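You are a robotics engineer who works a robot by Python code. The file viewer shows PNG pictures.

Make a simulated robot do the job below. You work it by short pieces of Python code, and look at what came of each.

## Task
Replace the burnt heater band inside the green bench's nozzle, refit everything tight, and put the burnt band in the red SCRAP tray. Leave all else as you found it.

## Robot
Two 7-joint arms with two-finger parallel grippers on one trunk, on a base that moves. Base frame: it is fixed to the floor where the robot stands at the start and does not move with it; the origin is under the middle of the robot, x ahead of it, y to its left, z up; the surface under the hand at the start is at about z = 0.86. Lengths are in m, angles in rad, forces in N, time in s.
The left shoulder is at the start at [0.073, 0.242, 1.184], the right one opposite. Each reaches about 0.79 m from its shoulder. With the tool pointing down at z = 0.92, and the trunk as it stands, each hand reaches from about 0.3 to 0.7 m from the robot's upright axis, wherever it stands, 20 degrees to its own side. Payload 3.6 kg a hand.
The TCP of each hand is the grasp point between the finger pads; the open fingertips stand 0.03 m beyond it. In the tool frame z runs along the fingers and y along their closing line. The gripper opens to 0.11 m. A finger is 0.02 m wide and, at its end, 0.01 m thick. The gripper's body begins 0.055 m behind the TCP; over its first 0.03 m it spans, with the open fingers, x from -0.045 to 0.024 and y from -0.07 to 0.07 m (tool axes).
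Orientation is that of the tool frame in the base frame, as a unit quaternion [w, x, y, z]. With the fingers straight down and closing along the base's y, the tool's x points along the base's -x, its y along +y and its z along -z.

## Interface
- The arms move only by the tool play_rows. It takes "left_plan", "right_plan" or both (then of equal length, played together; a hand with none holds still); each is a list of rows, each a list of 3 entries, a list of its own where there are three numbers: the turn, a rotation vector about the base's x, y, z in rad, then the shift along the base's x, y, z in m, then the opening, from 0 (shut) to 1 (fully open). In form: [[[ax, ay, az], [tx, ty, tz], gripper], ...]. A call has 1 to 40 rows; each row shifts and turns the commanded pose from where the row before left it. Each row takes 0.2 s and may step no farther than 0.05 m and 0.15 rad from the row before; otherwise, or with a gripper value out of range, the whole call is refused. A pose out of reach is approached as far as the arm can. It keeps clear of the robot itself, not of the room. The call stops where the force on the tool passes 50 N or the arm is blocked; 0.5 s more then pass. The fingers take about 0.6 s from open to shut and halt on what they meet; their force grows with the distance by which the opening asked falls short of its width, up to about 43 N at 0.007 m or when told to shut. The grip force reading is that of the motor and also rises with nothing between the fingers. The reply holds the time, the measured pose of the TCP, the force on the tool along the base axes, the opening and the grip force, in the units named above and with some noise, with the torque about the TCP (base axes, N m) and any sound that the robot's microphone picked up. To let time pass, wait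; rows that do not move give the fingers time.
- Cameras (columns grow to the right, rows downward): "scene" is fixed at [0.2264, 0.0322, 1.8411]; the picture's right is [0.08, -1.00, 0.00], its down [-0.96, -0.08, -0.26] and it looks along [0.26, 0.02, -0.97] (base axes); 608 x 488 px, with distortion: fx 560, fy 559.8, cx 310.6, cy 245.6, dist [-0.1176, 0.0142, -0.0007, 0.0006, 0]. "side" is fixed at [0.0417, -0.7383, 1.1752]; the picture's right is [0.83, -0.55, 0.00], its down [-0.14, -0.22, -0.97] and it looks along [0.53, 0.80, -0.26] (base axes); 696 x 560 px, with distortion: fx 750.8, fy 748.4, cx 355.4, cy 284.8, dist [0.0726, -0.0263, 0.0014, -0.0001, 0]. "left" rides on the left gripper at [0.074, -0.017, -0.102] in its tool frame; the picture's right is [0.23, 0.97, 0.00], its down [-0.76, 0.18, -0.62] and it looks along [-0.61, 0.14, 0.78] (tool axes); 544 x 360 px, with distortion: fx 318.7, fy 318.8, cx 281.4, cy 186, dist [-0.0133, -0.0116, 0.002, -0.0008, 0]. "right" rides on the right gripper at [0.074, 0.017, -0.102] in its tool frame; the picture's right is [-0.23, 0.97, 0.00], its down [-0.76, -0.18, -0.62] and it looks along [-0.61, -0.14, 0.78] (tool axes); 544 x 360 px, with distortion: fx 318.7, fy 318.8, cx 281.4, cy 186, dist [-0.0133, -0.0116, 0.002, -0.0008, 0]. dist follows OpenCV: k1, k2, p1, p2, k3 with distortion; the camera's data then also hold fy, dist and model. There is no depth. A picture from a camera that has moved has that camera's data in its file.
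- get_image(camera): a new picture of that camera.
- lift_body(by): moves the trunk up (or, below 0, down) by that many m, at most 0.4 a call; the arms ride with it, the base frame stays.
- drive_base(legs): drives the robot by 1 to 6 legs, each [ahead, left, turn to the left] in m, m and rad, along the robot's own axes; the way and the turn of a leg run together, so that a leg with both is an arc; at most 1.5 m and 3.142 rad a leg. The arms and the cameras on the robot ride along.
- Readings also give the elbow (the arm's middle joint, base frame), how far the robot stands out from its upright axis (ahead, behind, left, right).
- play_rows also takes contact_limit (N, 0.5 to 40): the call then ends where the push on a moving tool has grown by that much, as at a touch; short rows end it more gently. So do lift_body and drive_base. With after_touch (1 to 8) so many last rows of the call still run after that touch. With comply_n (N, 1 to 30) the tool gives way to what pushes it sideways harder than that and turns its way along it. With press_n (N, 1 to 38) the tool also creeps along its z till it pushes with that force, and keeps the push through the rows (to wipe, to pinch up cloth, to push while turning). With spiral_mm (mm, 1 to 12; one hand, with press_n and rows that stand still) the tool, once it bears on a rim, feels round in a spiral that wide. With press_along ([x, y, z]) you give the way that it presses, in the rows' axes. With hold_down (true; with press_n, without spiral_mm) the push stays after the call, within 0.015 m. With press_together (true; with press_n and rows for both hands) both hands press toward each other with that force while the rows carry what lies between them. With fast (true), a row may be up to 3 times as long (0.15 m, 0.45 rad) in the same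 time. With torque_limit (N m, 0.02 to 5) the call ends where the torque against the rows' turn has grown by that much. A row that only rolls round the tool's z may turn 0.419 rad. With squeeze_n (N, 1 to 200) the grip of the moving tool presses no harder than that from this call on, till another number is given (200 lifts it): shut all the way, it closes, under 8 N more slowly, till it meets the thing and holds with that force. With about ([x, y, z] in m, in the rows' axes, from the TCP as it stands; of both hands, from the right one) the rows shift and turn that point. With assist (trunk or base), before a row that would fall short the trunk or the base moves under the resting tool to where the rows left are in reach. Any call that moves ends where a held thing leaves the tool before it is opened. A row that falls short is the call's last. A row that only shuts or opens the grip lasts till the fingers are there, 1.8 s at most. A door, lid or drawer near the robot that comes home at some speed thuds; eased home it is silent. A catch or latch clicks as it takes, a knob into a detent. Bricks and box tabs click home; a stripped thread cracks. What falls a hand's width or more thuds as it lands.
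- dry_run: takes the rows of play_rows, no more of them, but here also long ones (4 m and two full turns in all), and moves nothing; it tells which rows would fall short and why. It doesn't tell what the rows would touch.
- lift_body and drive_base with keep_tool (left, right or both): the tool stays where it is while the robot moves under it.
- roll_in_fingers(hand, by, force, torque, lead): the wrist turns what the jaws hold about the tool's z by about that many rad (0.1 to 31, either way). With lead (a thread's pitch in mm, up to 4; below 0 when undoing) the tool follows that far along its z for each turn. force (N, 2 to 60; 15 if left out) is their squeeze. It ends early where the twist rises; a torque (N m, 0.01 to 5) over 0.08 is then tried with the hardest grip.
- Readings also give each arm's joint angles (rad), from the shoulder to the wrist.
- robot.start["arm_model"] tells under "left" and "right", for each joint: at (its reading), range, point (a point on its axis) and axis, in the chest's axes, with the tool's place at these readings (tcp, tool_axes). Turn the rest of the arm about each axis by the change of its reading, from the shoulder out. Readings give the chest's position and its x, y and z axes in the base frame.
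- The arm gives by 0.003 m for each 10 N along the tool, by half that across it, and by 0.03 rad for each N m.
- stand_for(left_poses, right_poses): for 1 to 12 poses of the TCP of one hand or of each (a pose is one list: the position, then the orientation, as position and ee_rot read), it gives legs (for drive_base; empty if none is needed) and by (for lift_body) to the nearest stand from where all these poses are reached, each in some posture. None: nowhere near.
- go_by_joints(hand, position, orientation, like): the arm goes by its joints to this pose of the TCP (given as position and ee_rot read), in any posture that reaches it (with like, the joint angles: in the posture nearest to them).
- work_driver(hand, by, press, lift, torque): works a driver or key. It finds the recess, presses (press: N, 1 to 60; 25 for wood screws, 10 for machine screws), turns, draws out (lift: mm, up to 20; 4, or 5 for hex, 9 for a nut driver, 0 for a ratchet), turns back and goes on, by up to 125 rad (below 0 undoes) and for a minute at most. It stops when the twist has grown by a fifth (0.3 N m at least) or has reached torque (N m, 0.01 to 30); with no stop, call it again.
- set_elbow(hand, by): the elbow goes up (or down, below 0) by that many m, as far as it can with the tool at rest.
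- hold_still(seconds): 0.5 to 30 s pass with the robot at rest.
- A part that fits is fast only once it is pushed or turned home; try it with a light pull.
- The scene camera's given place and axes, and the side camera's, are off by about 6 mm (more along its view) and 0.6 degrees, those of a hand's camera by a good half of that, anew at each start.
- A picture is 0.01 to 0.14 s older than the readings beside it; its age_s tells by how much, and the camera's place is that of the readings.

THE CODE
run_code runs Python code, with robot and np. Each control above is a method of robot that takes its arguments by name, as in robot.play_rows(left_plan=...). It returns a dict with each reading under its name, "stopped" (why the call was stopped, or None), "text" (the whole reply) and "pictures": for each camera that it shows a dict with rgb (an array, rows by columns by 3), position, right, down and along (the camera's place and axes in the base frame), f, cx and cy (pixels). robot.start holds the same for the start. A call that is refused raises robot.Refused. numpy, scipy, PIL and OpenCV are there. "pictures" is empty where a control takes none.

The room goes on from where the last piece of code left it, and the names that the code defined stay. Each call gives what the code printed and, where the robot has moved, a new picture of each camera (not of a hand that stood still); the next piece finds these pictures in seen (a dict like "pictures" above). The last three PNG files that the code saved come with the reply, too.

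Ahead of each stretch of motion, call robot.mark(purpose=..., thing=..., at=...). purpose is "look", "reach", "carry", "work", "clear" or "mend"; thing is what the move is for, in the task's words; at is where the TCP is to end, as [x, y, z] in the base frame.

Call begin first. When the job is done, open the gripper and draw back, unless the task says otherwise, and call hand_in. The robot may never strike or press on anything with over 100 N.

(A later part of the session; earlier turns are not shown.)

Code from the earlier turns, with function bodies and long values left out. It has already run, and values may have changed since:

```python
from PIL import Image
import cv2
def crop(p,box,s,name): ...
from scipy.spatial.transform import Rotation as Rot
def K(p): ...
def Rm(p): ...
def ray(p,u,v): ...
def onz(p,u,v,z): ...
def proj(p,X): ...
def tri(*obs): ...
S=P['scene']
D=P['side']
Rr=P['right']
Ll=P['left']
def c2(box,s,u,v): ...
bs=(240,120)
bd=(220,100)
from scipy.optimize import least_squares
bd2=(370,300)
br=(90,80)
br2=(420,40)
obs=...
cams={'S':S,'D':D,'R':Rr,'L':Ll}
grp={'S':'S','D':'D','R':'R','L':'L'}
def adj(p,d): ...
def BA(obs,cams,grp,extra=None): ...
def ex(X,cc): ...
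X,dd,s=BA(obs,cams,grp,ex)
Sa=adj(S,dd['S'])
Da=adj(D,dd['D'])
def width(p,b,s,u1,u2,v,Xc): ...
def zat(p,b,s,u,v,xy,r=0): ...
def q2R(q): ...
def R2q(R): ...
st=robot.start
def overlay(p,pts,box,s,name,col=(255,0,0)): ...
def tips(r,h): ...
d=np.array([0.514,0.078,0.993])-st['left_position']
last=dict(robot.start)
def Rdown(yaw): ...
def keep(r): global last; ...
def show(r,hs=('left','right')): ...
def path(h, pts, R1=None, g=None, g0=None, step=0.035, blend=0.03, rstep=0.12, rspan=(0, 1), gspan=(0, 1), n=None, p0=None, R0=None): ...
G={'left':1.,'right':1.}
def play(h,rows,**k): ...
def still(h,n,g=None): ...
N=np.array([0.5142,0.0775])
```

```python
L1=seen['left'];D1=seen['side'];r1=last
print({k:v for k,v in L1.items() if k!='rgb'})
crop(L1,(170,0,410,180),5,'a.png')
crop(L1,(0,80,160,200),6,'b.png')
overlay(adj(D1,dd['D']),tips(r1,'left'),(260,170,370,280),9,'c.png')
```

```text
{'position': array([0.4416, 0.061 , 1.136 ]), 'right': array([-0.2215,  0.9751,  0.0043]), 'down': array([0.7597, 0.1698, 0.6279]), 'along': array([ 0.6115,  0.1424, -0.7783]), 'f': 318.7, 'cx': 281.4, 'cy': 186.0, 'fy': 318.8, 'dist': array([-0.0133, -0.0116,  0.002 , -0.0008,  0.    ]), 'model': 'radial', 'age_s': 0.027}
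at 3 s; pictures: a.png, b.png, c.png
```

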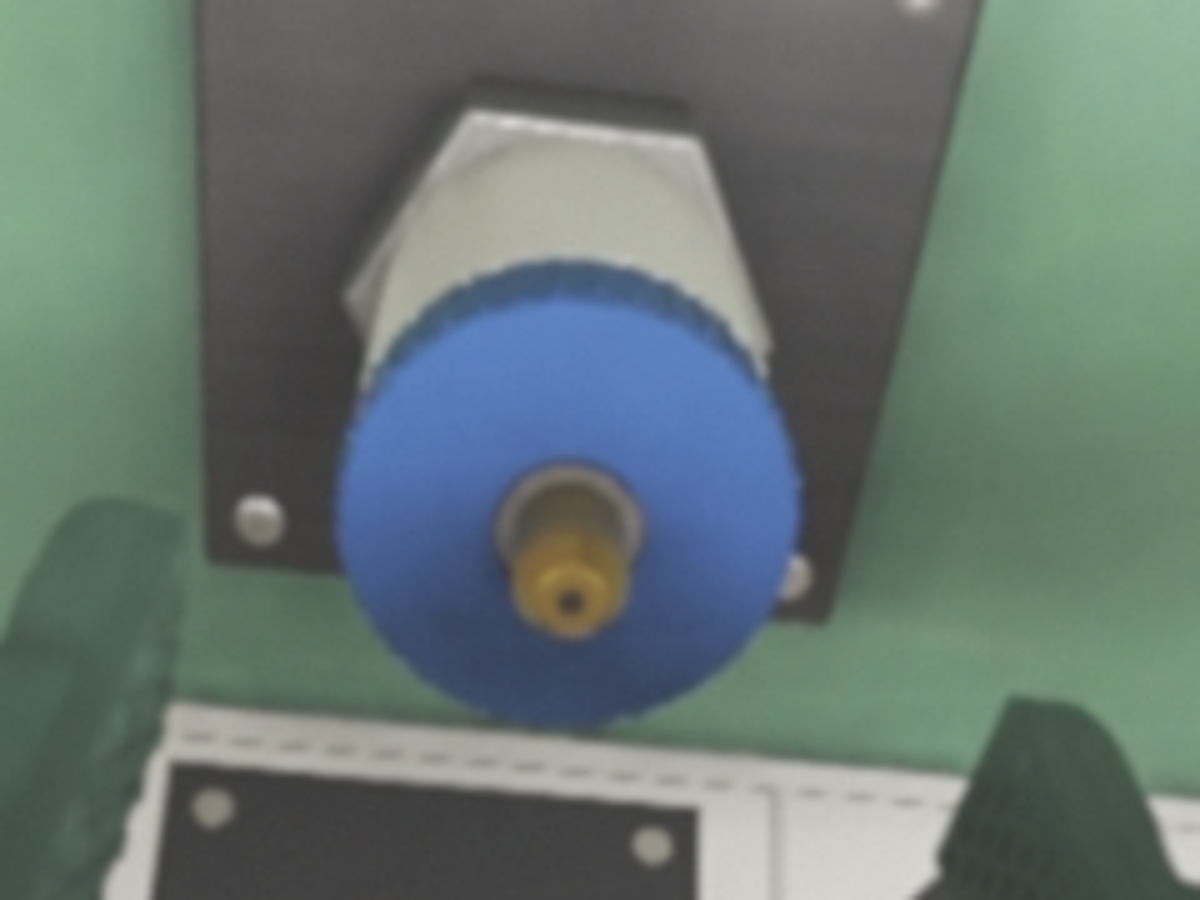

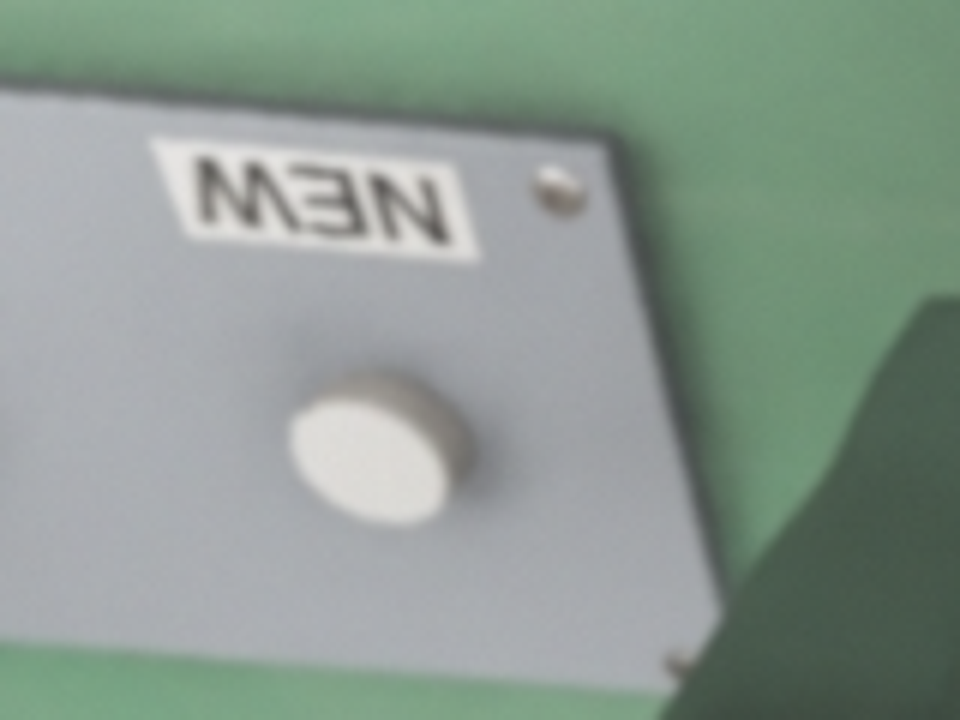

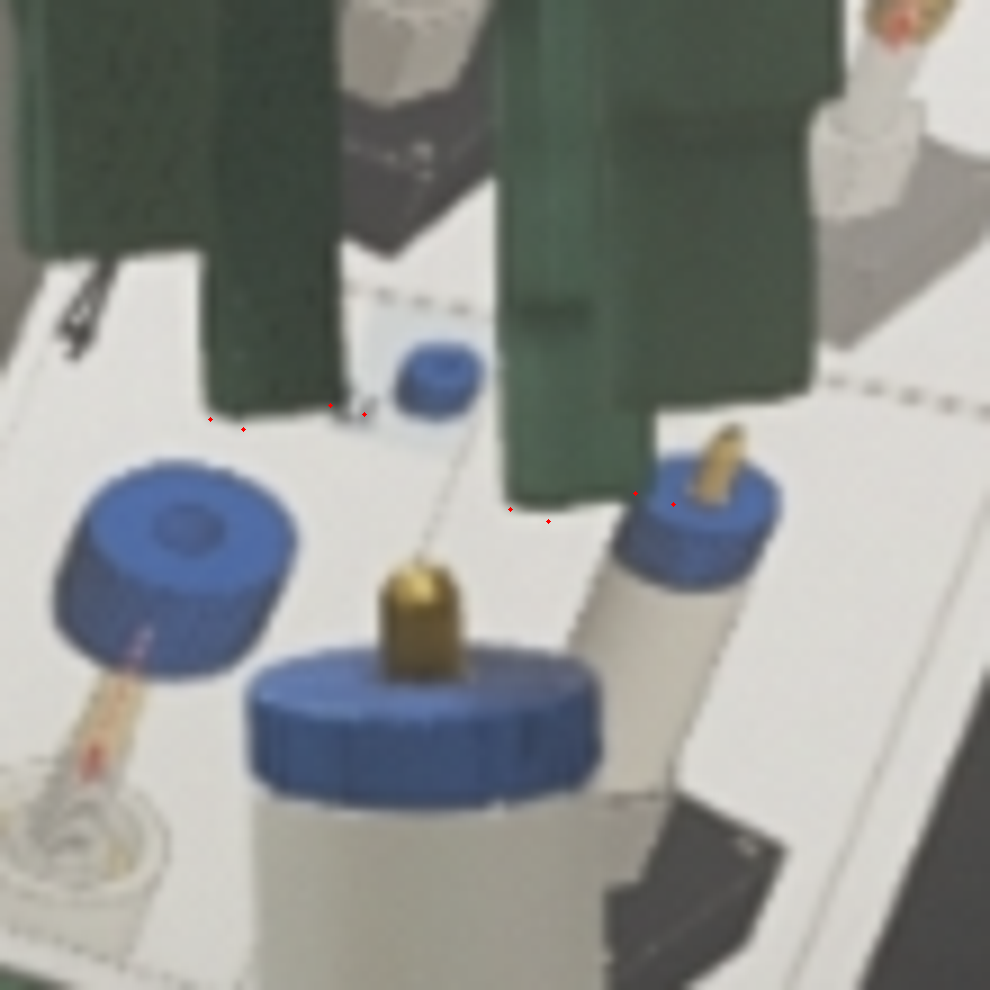

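```python
cams['L1']=L1;grp['L1']='L'
b1=(170,0);b2=(0,80)
obs['tip'].append(('L1',c2(b1,5,571,600)))
obs['nut'].append(('L1',c2(b1,5,569,524)))
obs['pFR'].append(('L1',c2(b1,5,260,521)))
obs['pFL']=[('S',c2(bs,4,118,340)),('L1',c2(b1,5,790,578))]
obs['nNL'].append(('L1',c2(b2,6,559,192)))
obs['A'].append(('L1',c2(b2,6,370,461)))
bf=(100,60)
fing=[('L',st,'left',1,-1,c2(bf,3,200,104)),('L',st,'left',-1,-1,c2(bf,3,196,213)),('L',st,'left',1,1,c2(bf,3,920,260)),('L',st,'left',-1,1,c2(bf,3,867,352)),
('R',st,'right',1,-1,c2(bf,3,197,278)),('R',st,'right',-1,-1,c2(bf,3,247,368)),('R',st,'right',1,1,c2(bf,3,915,128)),('R',st,'right',-1,1,c2(bf,3,912,242)),
('L1',r1,'left',1,-1,c2(b1,5,186,515)),('L1',r1,'left',1,1,c2(b1,5,1010,697)),('L1',r1,'left',-1,1,c2(b1,5,938,862))]
fmid=[('D',r1,'left',1,c2((260,170),9,275,412)),('D',r1,'left',-1,c2((260,170),9,580,503)),
('D',st,'right',1,c2((120,140),5,765,290)),('D',st,'right',-1,c2((120,140),5,1093,374)),('D',st,'left',1,c2((120,140),5,150,287)),('D',st,'left',-1,c2((120,140),5,304,339))]
def T(r,h,v): return np.array(r[h+'_position'])+q2R(r[h+'_ee_rot']).apply(v)
def BA2(extra):
    names=list(obs);Gs=['S','D','R','L']
    X0=[tri(*[(cams[c],*uv) for c,uv in obs[n]])[0] for n in names]
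    sig={'S':[.004,.004,.006,.007,.007,.007],'D':[.004,.004,.006,.007,.007,.007],'R':[.002,.002,.003,.005,.005,.005],'L':[.002,.002,.003,.005,.005,.005]}
    def f(x):
        dd={g:x[6*i:6*i+6] for i,g in enumerate(Gs)};fp=x[24:27];X=x[27:].reshape(-1,3)
        cc={c:adj(cams[c],dd[grp[c]]) for c in cams};r=[]
        for n,Xi in zip(names,X):
            for c,uv in obs[n]: r+=list((proj(cc[c],Xi)[0]-uv)/(0.5 if c in 'SD' else .8))
        for c,rr,h,sx,sy,uv in fing: r+=list((proj(cc[c],T(rr,h,[sx*fp[0],sy*(rr[h+'_grip_width']/2+fp[1]),fp[2]]))[0]-uv)/.7)
        for c,rr,h,sy,uv in fmid: r+=list((proj(cc[c],T(rr,h,[0,sy*(rr[h+'_grip_width']/2+.004),fp[2]]))[0]-uv)/.6)
        for g in Gs: r+=list(dd[g]/sig[g])
        r+=list((fp-[.01,0,.03])/[.002,.001,.003])
        r+=list(extra(dict(zip(names,X)),cc))
        return np.array(r)
    s=least_squares(f,np.r_[np.zeros(24),.01,0,.03,np.ravel(X0)],x_scale=0.003)
    dd={g:s.x[6*i:6*i+6] for i,g in enumerate(Gs)}
    print('fp',s.x[24:27].round(4),'cost',s.cost,len(s.fun),np.abs(s.fun).max())
    return dict(zip(names,s.x[27:].reshape(-1,3))),dd,s
def ex(X,cc): return [(X[a][2]-X['nFL'][2])/.0003 for a in('nNL','nFR','nNR')]+[(X[a][2]-X['pNR'][2])/.0003 for a in ('pNL','pFR','pFL')]+list((X['tip']-X['nut'])[:2]/.0003)
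X,dd,s=BA2(ex)
for k in X: print(k,X[k].round(4))
print({k:v.round(4) for k,v in dd.items()})
print((X['pNR']+X['pNL']+X['pFR']+X['pFL'])/4)
Sa=adj(S,dd['S']);Da=adj(D,dd['D'])
def circ(c,r,z,n=36): a=np.linspace(0,2*np.pi,n,endpoint=False);return np.c_[c[0]+r*np.cos(a),c[1]+r*np.sin(a),np.full(n,z)]
zn=X['nut'][2]
overlay(adj(L1,dd['L']),np.r_[circ(X['nut'],.025,zn),circ(X['nut'],.025,zn-.014),circ(X['nut'],.008,zn,12)],(200,0,380,170),6,'a.png')
overlay(Da,np.r_[circ(X['nut'],.025,zn),circ(X['nut'],.025,zn-.014),circ(X['nut'],.025,zn-.07)],(270,220,350,330),9,'b.png')
```

```text
fp [0.0096 0.0011 0.0281] cost 57.49915545123951 151 3.9665449593092363
nFL [ 0.6987 -0.0671  0.87  ]
nNL [ 0.6051 -0.0776  0.87  ]
nFR [ 0.7269 -0.3199  0.8701]
nNR [ 0.6335 -0.3302  0.87  ]
A [ 0.6558 -0.1092  0.8791]
B [ 0.6659 -0.1986  0.8797]
C [ 0.6755 -0.2885  0.8775]
band [ 0.6699 -0.2535  0.9194]
pNR [0.4742 0.0267 0.8858]
pNL [0.4643 0.1159 0.8858]
pFR [0.5638 0.0366 0.8858]
tip [0.514  0.0764 0.9915]
nut [0.5139 0.0763 0.9747]
pFL [0.5538 0.1264 0.8858]
{'S': array([ 0.0013, -0.0013,  0.0051, -0.0023, -0.0061,  0.0036]), 'D': array([ 0.0036, -0.0009, -0.    ,  0.0009, -0.0014, -0.0055]), 'R': array([-0.0003, -0.0017, -0.001 ,  0.003 ,  0.0006,  0.001 ]), 'L': array([-0.0039,  0.    , -0.0012,  0.0018, -0.0086,  0.005 ])}
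[0.5140146  0.07640476 0.88579674]
at 3 s; pictures: a.png, b.png
```

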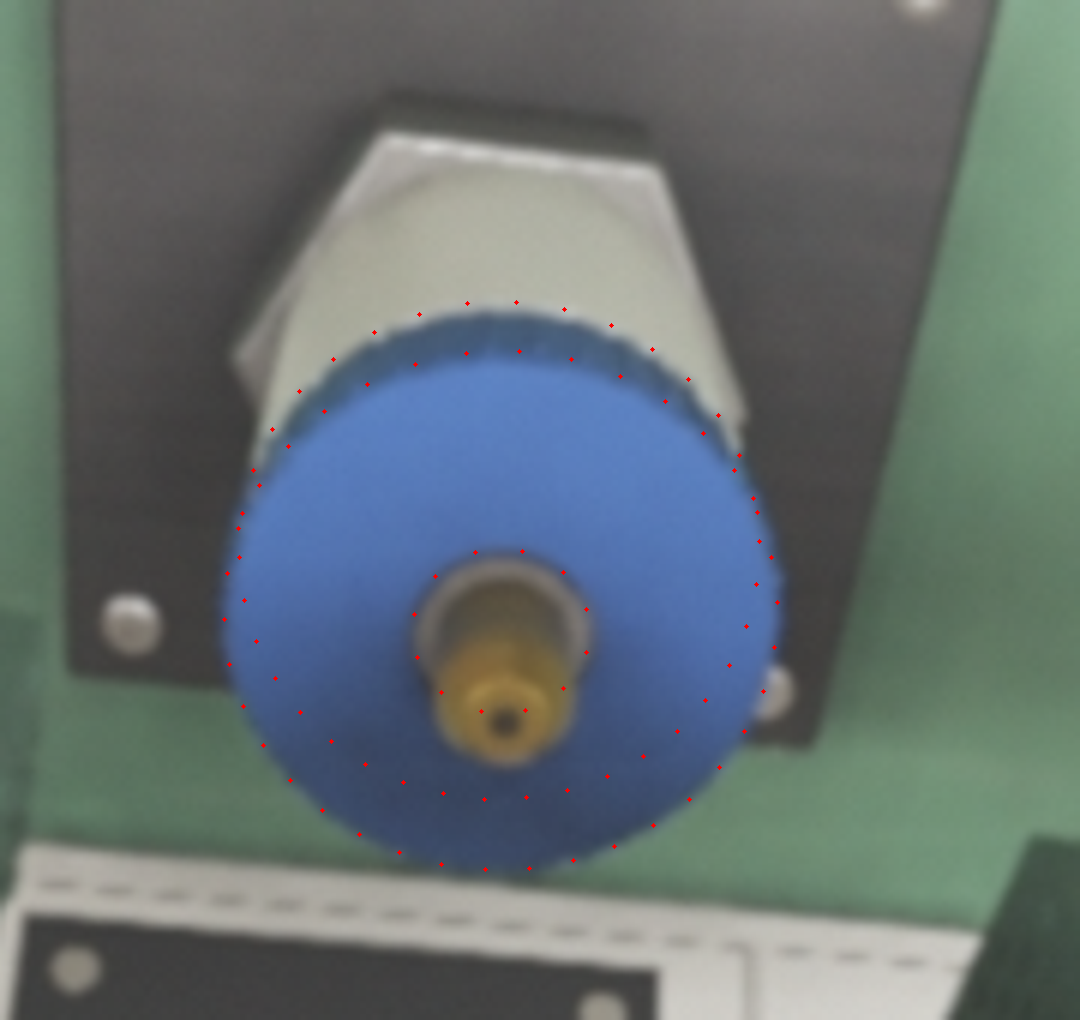

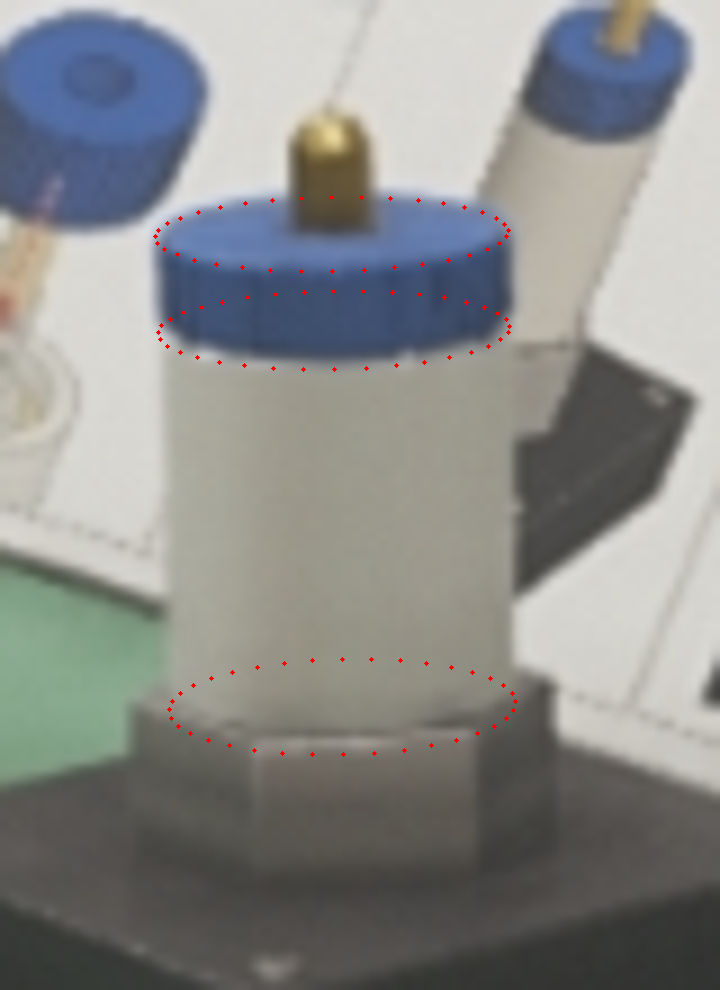

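```python
for i in range(3):
    r=robot.get_image(camera='left'); show(r,('left',))
print(r['text'])
```

```text
Traceback (most recent call last):
  File "code8", line 3, in <module>
    r=robot.get_image(camera='left'); show(r,('left',))
                                      ~~~~^^^^^^^^^^^^^
  File "code5", line 9, in show
    print('stopped:',r['stopped'],'t',r['time'])
                                      ~^^^^^^^^
KeyError: 'time'
at 3 s; pictures: none, as the robot has not moved
```

```python
print(r.keys(), r['text'][:600]); p=r['pictures']['left']; print(p['position'],p['along'],L1['position'],L1['along'])
CMD={'left':[np.array([N[0],N[1],1.035]),Rdown(0)],'right':[np.array(st['right_position']),q2R(st['right_ee_rot'])]}
def go(h,pts,R1=None,kw={},**k):
    rows=path(h,pts,R1,p0=CMD[h][0],R0=CMD[h][1],**k)
    rows=rows+still(h,kw.get('pad',0),rows[-1][2])
    r=play(h,rows,**{a:b for a,b in kw.items() if a!='pad'})
    if r['stopped']: CMD[h]=[np.array(r[h+'_position']),q2R(r[h+'_ee_rot'])]
    else: CMD[h]=[np.array(pts[-1],float),CMD[h][1] if R1 is None else R1]
    return r
N=np.array([0.514,0.0764])
robot.mark(purpose='reach',thing='blue nut of the nozzle',at=[N[0],N[1],0.9935])
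r=go('left',[[N[0]-.0005,N[1],0.9935]],g=0.58,n=5,kw=dict(pad=1))
```

```text
dict_keys(['stopped', 'text', 'taken', 'pictures']) taken
[0.4416 0.061  1.136 ] [ 0.6115  0.1424 -0.7783] [0.4416 0.061  1.136 ] [ 0.6115  0.1424 -0.7783]
stopped: None t 4.4
left [0.5145 0.0749 0.9948] yaw -0.006 zt [0.002 0.006] F [0.3, 0.2, 0.0] T [-0.01, -0.02, -0.02] w 0.0632 gf 0.1 j [ 1.55  0.35 -1.32  1.54  2.16 -2.18  1.92]
at 4 s; pictures: scene, left, side
```

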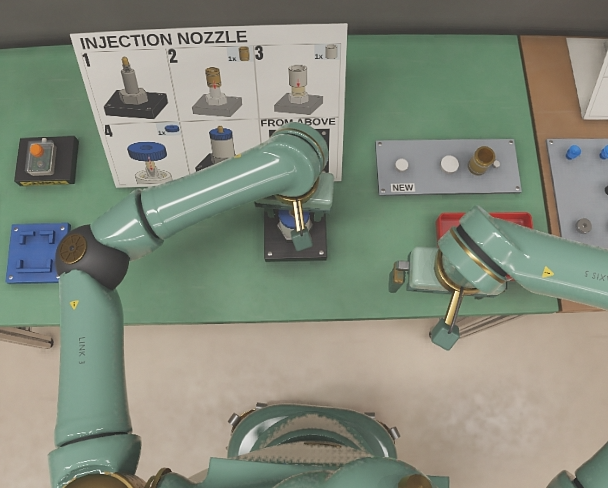

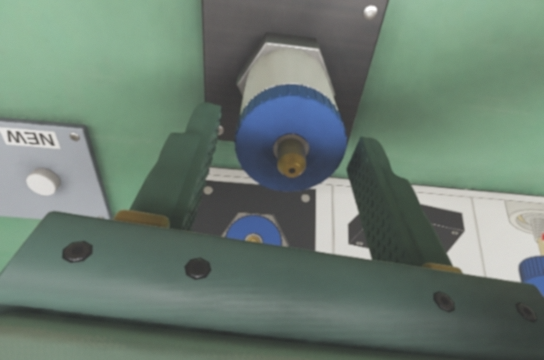

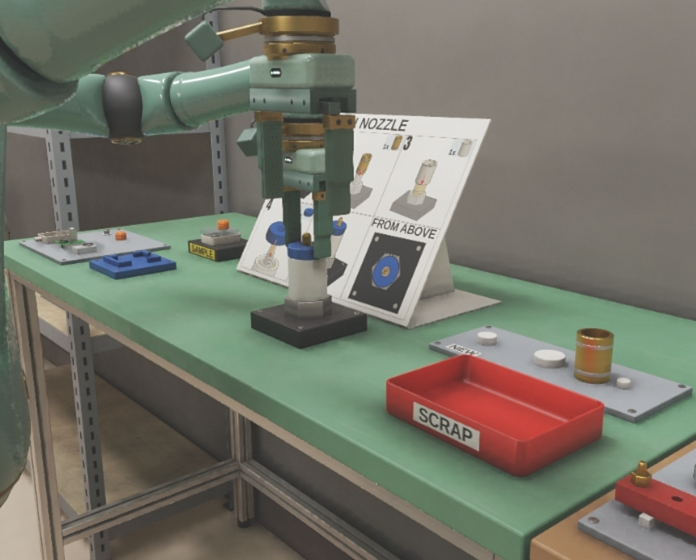

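```python
L2=seen['left'];D2=seen['side'];r2=last
overlay(adj(L2,dd['L']),np.r_[circ(N,.025,.975),circ(N,.025,.9625),tips(r2,'left')],(190,20,390,200),6,'a.png')
overlay(adj(D2,dd['D']),tips(r2,'left'),(270,200,350,300),9,'b.png')
```

```text
at 4 s; pictures: a.png, b.png
```

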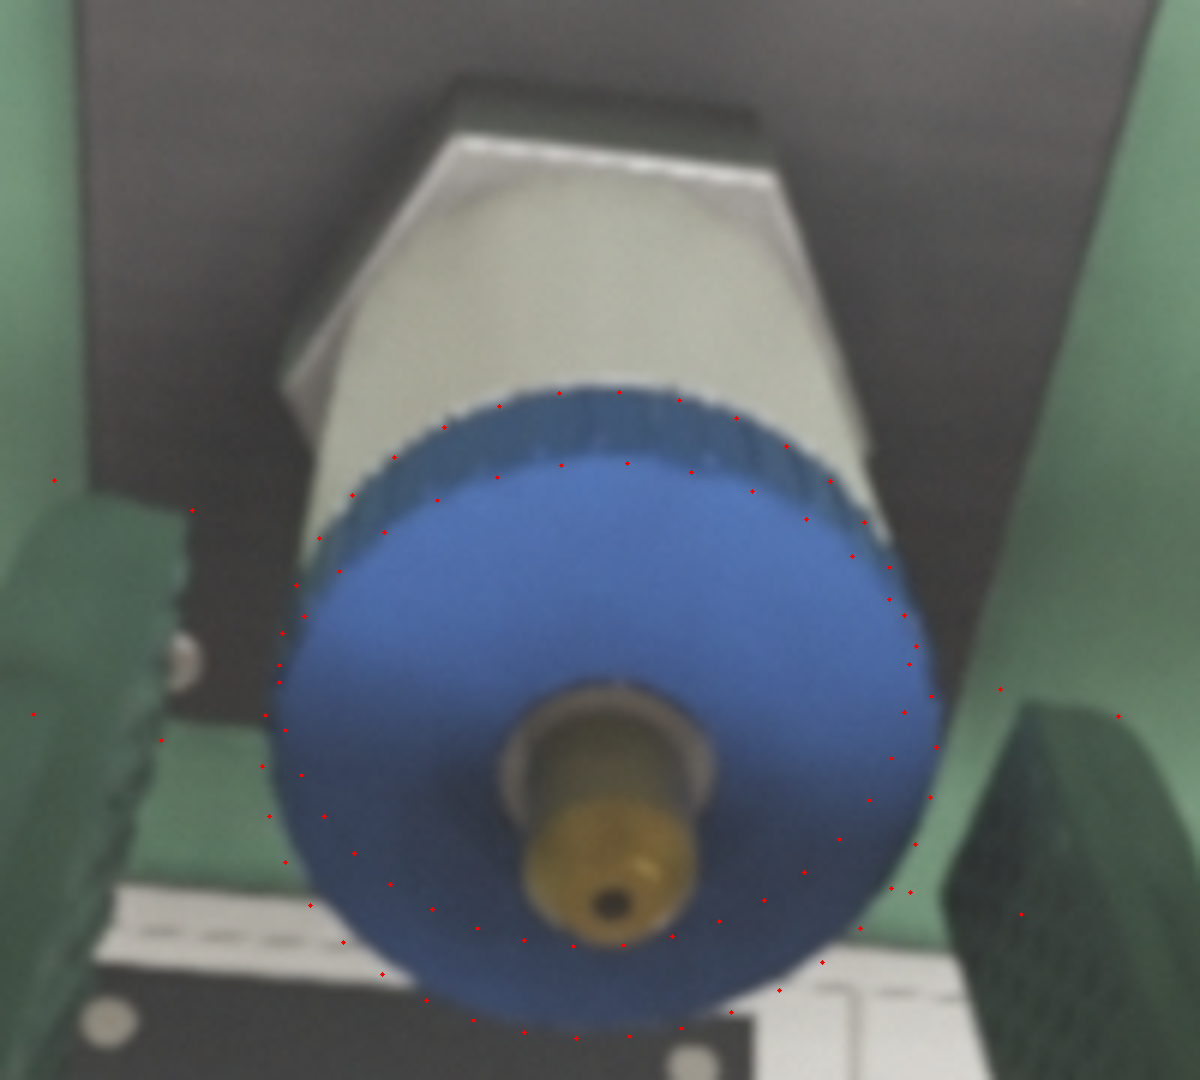

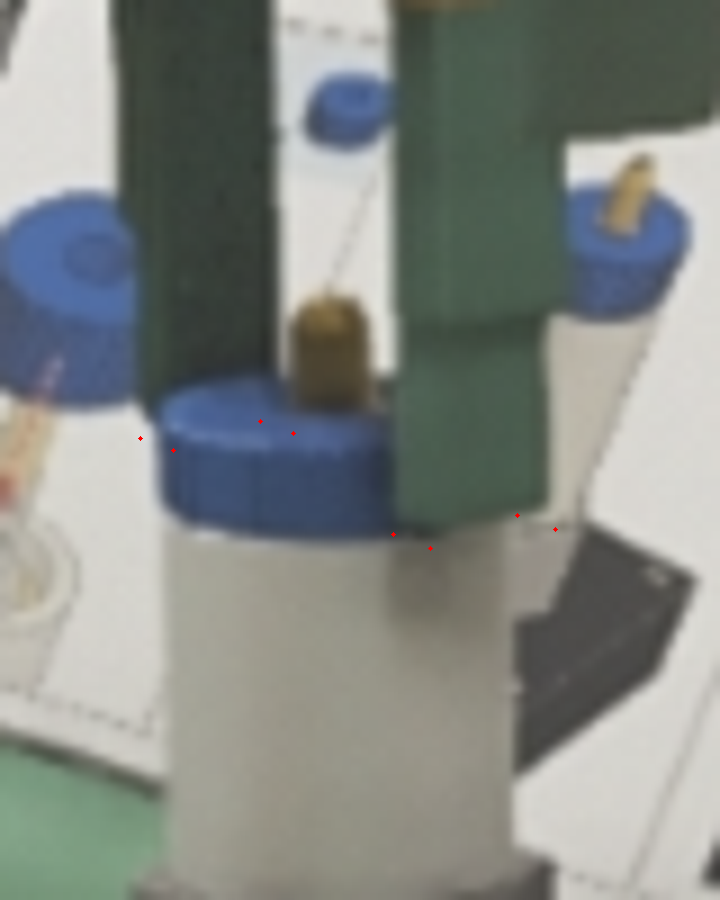

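```python
robot.mark(purpose='work',thing='blue nut of the nozzle',at=[N[0],N[1],0.9925])
r=play('left',[[[0,0,0],[-.0004,.0009,-.001],.53],[[0,0,0],[-.0002,.0007,-.0008],.5]])
r=keep(robot.roll_in_fingers(hand='left',by=-6.28,force=25,torque=2.0,lead=-2.0))
print(r['text']);show(r,('left',))
```

```text
stopped: None t 5.2
left [0.514  0.0775 0.993 ] yaw -0.006 zt [0.002 0.006] F [0.1, -0.3, 0.3] T [-0.01, 0.01, -0.04] w 0.0547 gf 0.2 j [ 1.54  0.36 -1.32  1.55  2.16 -2.18  1.92]
time: 38.0
left_position: [0.5148, 0.0769, 0.9931]
left_ee_rot: [0.0, 0.0, 1.0, 0.003]
left_force: [-0.2, 0.0, 0.1]
left_mean force: [-0.41, 0.18, -0.26]
left_ft_torque: [-0.01, 0.0, -0.02]
left_grip_width: 0.0733
left_finger_force: 0.0
left_joint angles: [1.909, 0.346, -1.848, 1.534, 2.257, -1.646, 1.637]
left_elbow: [0.3727, 0.3219, 1.237]
right_position: [0.3897, -0.1363, 1.0938]
right_ee_rot: [-0.001, 0.0, 1.0, 0.0]
right_force: [-0.6, 0.7, -0.9]
right_mean force: [-0.26, -0.17, -0.07]
right_ft_torque: [0.01, 0.02, 0.02]
right_grip_width: 0.11
right_finger_force: 0.0
right_joint angles: [2.178, 0.672, -1.752, 2.108, -1.765, 1.796, -2.314]
right_elbow: [0.3084, -0.4145, 1.3004]
trunk travel left (down, up): [-0.302, 0.461]
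robot x, y, heading: [-0.0013, 0.0004, -0.003]
stands out: [0.57, 0.27, 0.391, 0.479]
chest position: [0.0521, -0.001, 1.1892]
chest axes: [[0.9892, 0.0, -0.1463], [0.0, 1.0, 0.0], [0.1463, 0.0, 0.9892]]
fingers rolled: -6.283
strokes: 4
stopped: None t 38.0
left [0.5148 0.0769 0.9931] yaw 0.000 zt [0.    0.006] F [-0.2, 0.0, 0.1] T [-0.01, 0.0, -0.02] w 0.0733 gf 0.0 j [ 1.91  0.35 -1.85  1.53  2.26 -1.65  1.64]
at 38 s; pictures: scene, left, side
```

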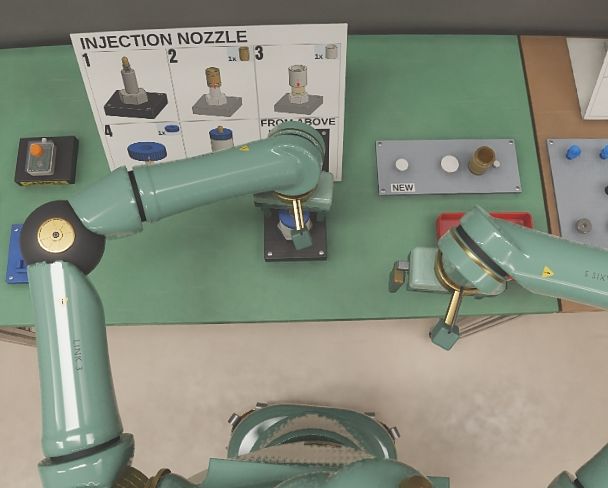

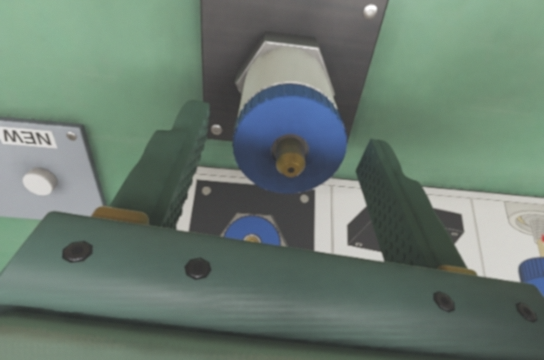

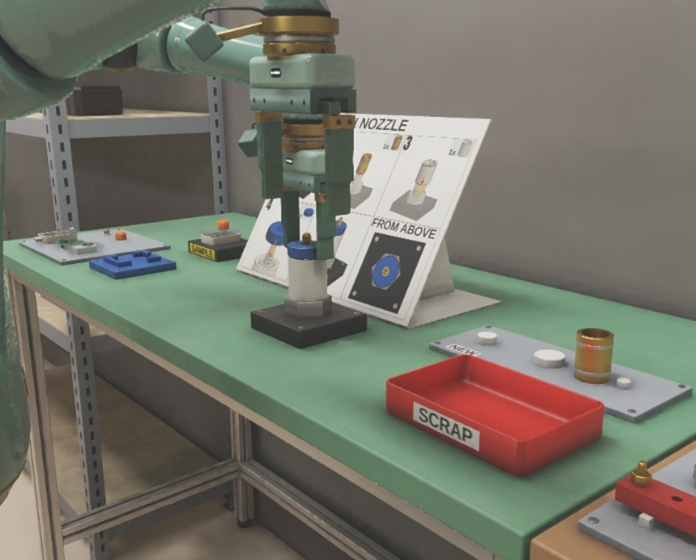

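```python
L3=seen['left'];D3=seen['side'];r3=last
overlay(adj(L3,dd['L']),np.r_[circ(N,.025,.975),circ(N,.025,.9625),tips(r3,'left')],(190,20,390,200),6,'a.png')
def avg(cam,n=6):
    ps=[robot.get_image(camera=cam)['pictures'][cam] for _ in range(n)]
    p=dict(ps[-1]);p['rgb']=np.mean([q['rgb'] for q in ps],axis=0).round().astype(np.uint8);return p
def sbs(ps,box,s,name):
    ims=[Image.fromarray(p['rgb']).crop(box).resize((int((box[2]-box[0])*s),int((box[3]-box[1])*s)),Image.BICUBIC) for p in ps]
    Image.fromarray(np.hstack([np.array(i) for i in ims])).save(name)
sbs([D2,D3],(280,220,335,275),12,'b.png')
def blueprof(p,u0=293,u1=302):
    a=p['rgb'][232:270,u0:u1].astype(float).mean(1);return a
for p in (D,D1,D2,D3):
    a=blueprof(p);print(a[:,0].round().astype(int)[5:33])
```

```text
[218 218 219 218 202 151 114 105 103 101 101 104  89  65  61  62  62  62
  62  63  62  72 116 163 164 163 164 164]
[217 217 218 217 202 146 107  99  98  96  95  99  85  63  60  62  61  61
  61  62  61  71 113 161 161 160 161 161]
[ 64  63  62  59  58  63  67  67  71  74  76  86  82  63  60  60  60  60
  60  61  61  71 113 157 161 160 161 161]
[ 92  91  89  80  77  77  75  76  81  84  94  92  63  57  60  61  60  60
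  60  61  62  67 110 159 162 161 161 161]
at 38 s; pictures: a.png, b.png
```

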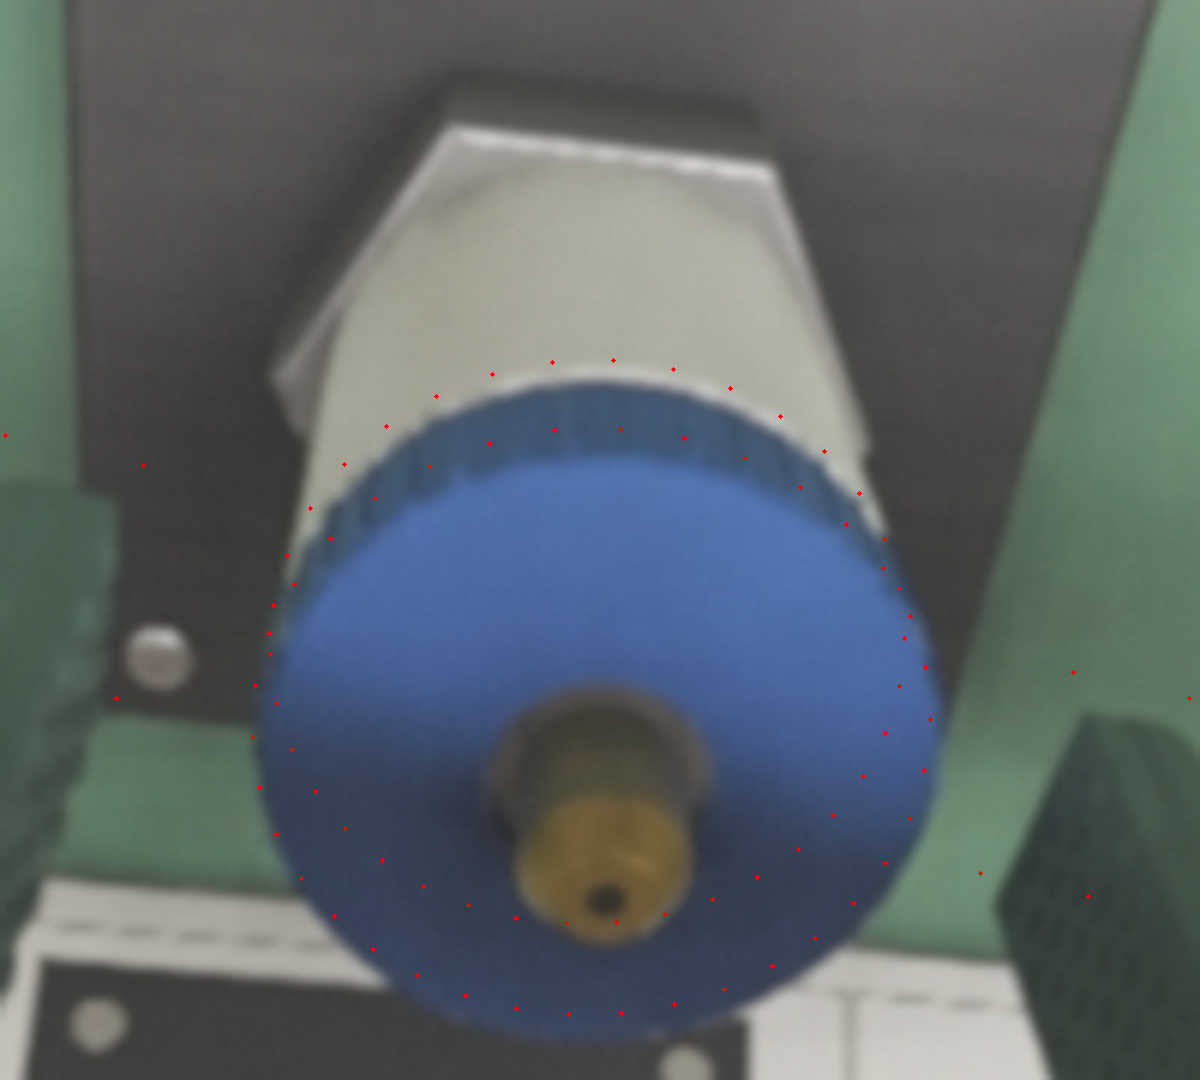

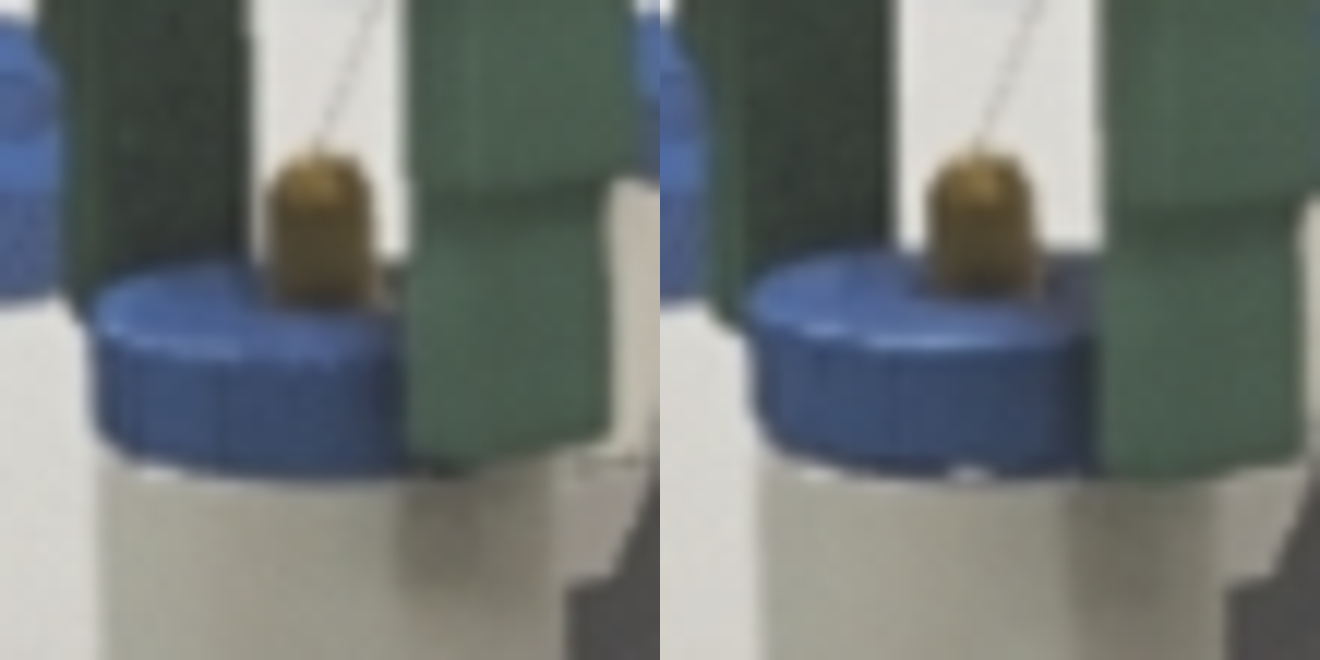

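```python
def cam_in_tool(p,r,h):
    R=q2R(r[h+'_ee_rot']).as_matrix();return R.T@(p['position']-np.array(r[h+'_position'])),Rm(p)@R
CT={'left':cam_in_tool(Ll,st,'left'),'right':cam_in_tool(Rr,st,'right')}
for p,r in((Ll,st),(L1,r1),(L2,r2),(L3,r3)): print(cam_in_tool(p,r,'left')[0].round(4),cam_in_tool(p,r,'left')[1][2].round(4))
def tcp_from(p,h):
    t,M=CT[h];R=Rm(p).T@M;return (p['position']-R@t).round(4),R[:,2].round(4)
for p in (L1,L2,L3): print(tcp_from(p,'left'))
p=robot.get_image(camera='left')['pictures']['left'];print(tcp_from(p,'left'))
```

```text
[ 0.0729 -0.0184 -0.1013] [-0.6089  0.1427  0.7802]
[ 0.0741 -0.0165 -0.1009] [-0.6062  0.1417  0.7825]
[ 0.074  -0.0167 -0.1005] [-0.6073  0.1429  0.7815]
[ 0.0723 -0.0175 -0.1029] [-0.607   0.1413  0.7821]
(array([0.5149, 0.0793, 1.0349]), array([ 0.0022,  0.0034, -1.    ]))
(array([0.5132, 0.0765, 0.9939]), array([ 2.000e-04,  4.700e-03, -9.999e-01]))
(array([0.5152, 0.0776, 0.9945]), array([-0.0026,  0.0046, -1.    ]))
(array([0.5152, 0.0776, 0.9945]), array([-0.0026,  0.0046, -1.    ]))
at 38 s; pictures: none, as the robot has not moved
```

```python
robot.mark(purpose='work',thing='blue nut of the nozzle',at=[N[0],N[1],1.0])
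r=keep(robot.roll_in_fingers(hand='left',by=-31,force=20,torque=1.0,lead=-1.5))
print(r['text'][-500:]);show(r,('left',))
```

```text
, 0.2, 0.02]
right_ft_torque: [-0.01, 0.01, 0.0]
right_grip_width: 0.11
right_finger_force: 0.0
right_joint angles: [2.178, 0.672, -1.752, 2.108, -1.765, 1.796, -2.314]
right_elbow: [0.3084, -0.4145, 1.3004]
trunk travel left (down, up): [-0.302, 0.461]
robot x, y, heading: [-0.0013, 0.0004, -0.003]
stands out: [0.572, 0.27, 0.372, 0.479]
chest position: [0.0521, -0.001, 1.1892]
chest axes: [[0.9892, 0.0, -0.1463], [0.0, 1.0, 0.0001], [0.1463, -0.0001, 0.9892]]
fingers rolled: -17.279
strokes: 7
stopped: None t 111.5
left [0.5156 0.0781 0.9965] yaw 1.579 zt [-0.0085 -0.0057] F [0.7, 0.3, 0.4] T [-0.02, -0.02, 0.02] w 0.0738 gf 0.0 j [ 2.13  0.26 -2.16  1.54  2.42 -1.36  3.02]
at 112 s; pictures: scene, left, side
```

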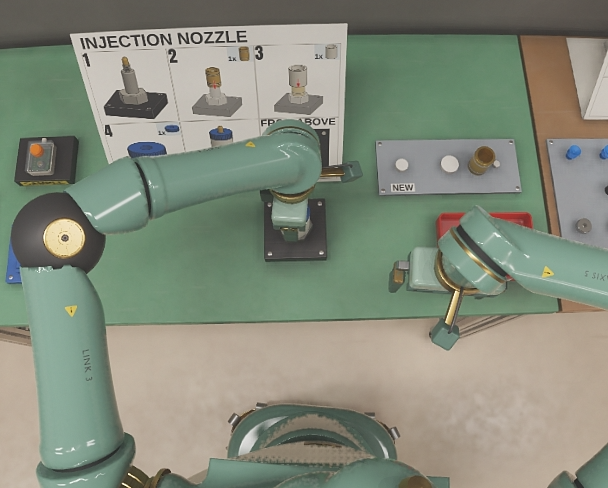

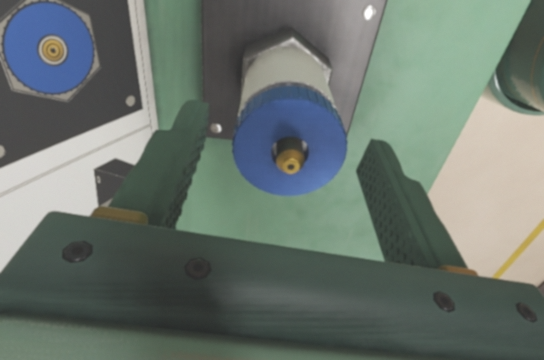

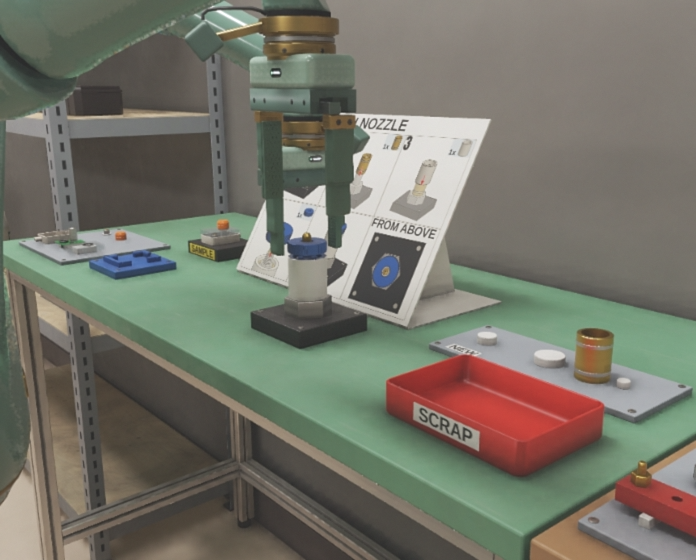

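```python
print(r['text'][:420]);print({k:v for k,v in r.items() if k not in('text','pictures') and not k.startswith(('left','right'))})
L4=seen['left'];D4=seen['side'];r4=last
sbs([D1,D4],(275,220,345,275),9,'b.png')
crop(L4,(190,20,390,200),6,'a.png')
```

```text
time: 111.5
left_position: [0.5156, 0.0781, 0.9965]
left_ee_rot: [0.005, 0.71, -0.704, -0.001]
left_force: [0.7, 0.3, 0.4]
left_mean force: [-0.24, 0.06, 0.17]
left_ft_torque: [-0.02, -0.02, 0.02]
left_grip_width: 0.0738
left_finger_force: 0.0
left_joint angles: [2.126, 0.26, -2.157, 1.536, 2.417, -1.358, 3.018]
left_elbow: [0.3637, 0.2977, 1.2944]
right_position: [0.3898, -0.1363, 1.0938]
right_ee_rot: [-0.001, 0.0,
{'stopped': None, 'time': 111.5, 'trunk travel left (down, up)': [-0.302, 0.461], 'robot x, y, heading': [-0.0013, 0.0004, -0.003], 'stands out': [0.572, 0.27, 0.372, 0.479], 'chest position': [0.0521, -0.001, 1.1892], 'chest axes': [[0.9892, 0.0, -0.1463], [0.0, 1.0, 0.0001], [0.1463, -0.0001, 0.9892]], 'fingers rolled': -17.279, 'strokes': 7}
at 112 s; pictures: b.png, a.png
```

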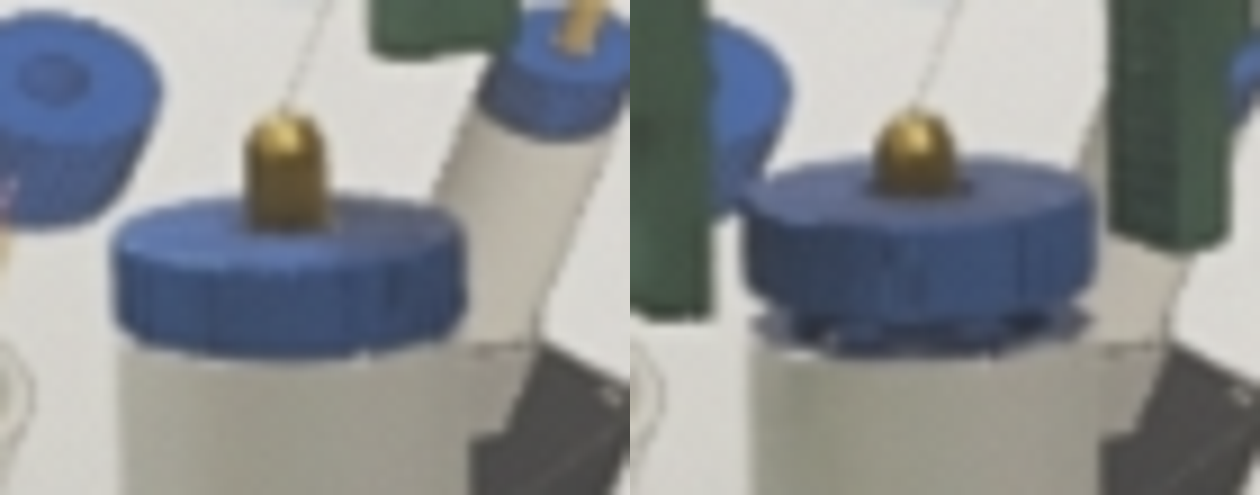

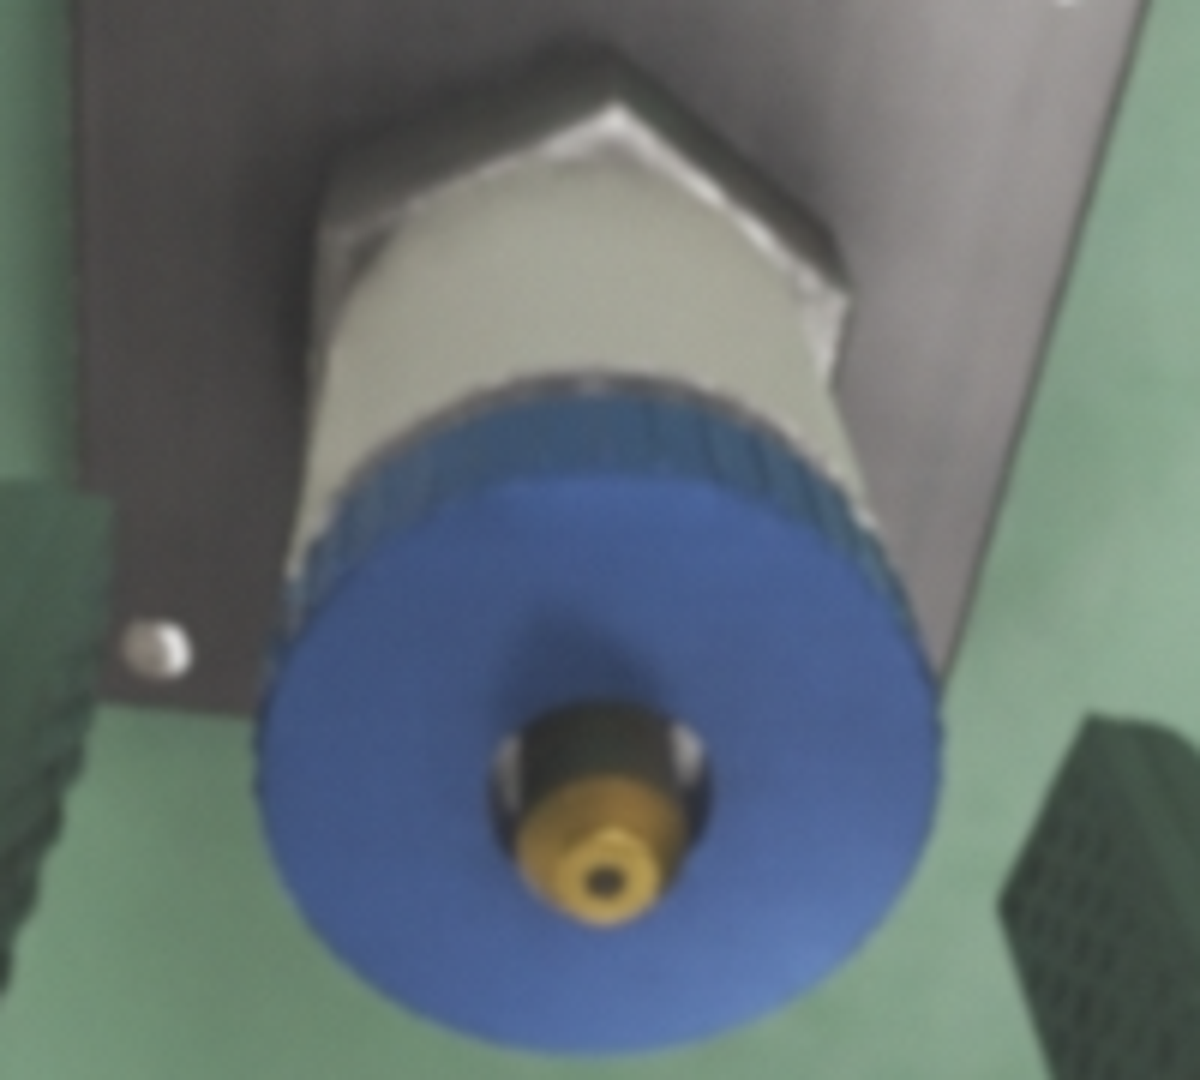

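```python
G['left']=0.6
robot.mark(purpose='work',thing='blue nut of the nozzle',at=[N[0],N[1],1.003])
r=play('left',[[[0,0,-1.571/4],[0,0,0],0.6]]*4)
r=keep(robot.roll_in_fingers(hand='left',by=-31,force=20,torque=1.0,lead=-1.5))
def extra(r): print({k:v for k,v in r.items() if k not in('text','pictures','chest position','chest axes','stands out','robot x, y, heading','trunk travel left (down, up)') and not k.startswith(('left','right'))})
extra(r);show(r,('left',));print(r['text'][-200:])
```

```text
stopped: None t 112.8
left [0.5155 0.0781 0.9964] yaw 0.006 zt [-0.004  0.006] F [0.1, 0.0, 0.1] T [-0.02, 0.03, 0.02] w 0.0658 gf 0.1 j [ 1.9   0.35 -1.83  1.54  2.26 -1.67  1.65]
{'stopped': 'it has come off its thread and is still held', 'time': 131.1, 'fingers rolled': -4.712, 'strokes': 3}
stopped: it has come off its thread and is still held t 131.1
left [0.5153 0.0767 1.0017] yaw 1.591 zt [-0.0114  0.0055] F [-0.9, -0.2, -1.2] T [-0.03, 0.03, 0.02] w 0.0478 gf 17.4 j [ 2.15  0.24 -2.18  1.53  2.44 -1.35  3.01]
n: [0.0526, -0.0005, 1.1896]
chest axes: [[0.9895, 0.0, -0.1449], [0.0, 1.0, 0.0001], [0.1449, -0.0001, 0.9895]]
fingers rolled: -4.712
strokes: 3
stopped: it has come off its thread and is still held
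at 131 s; pictures: scene, left, side
```

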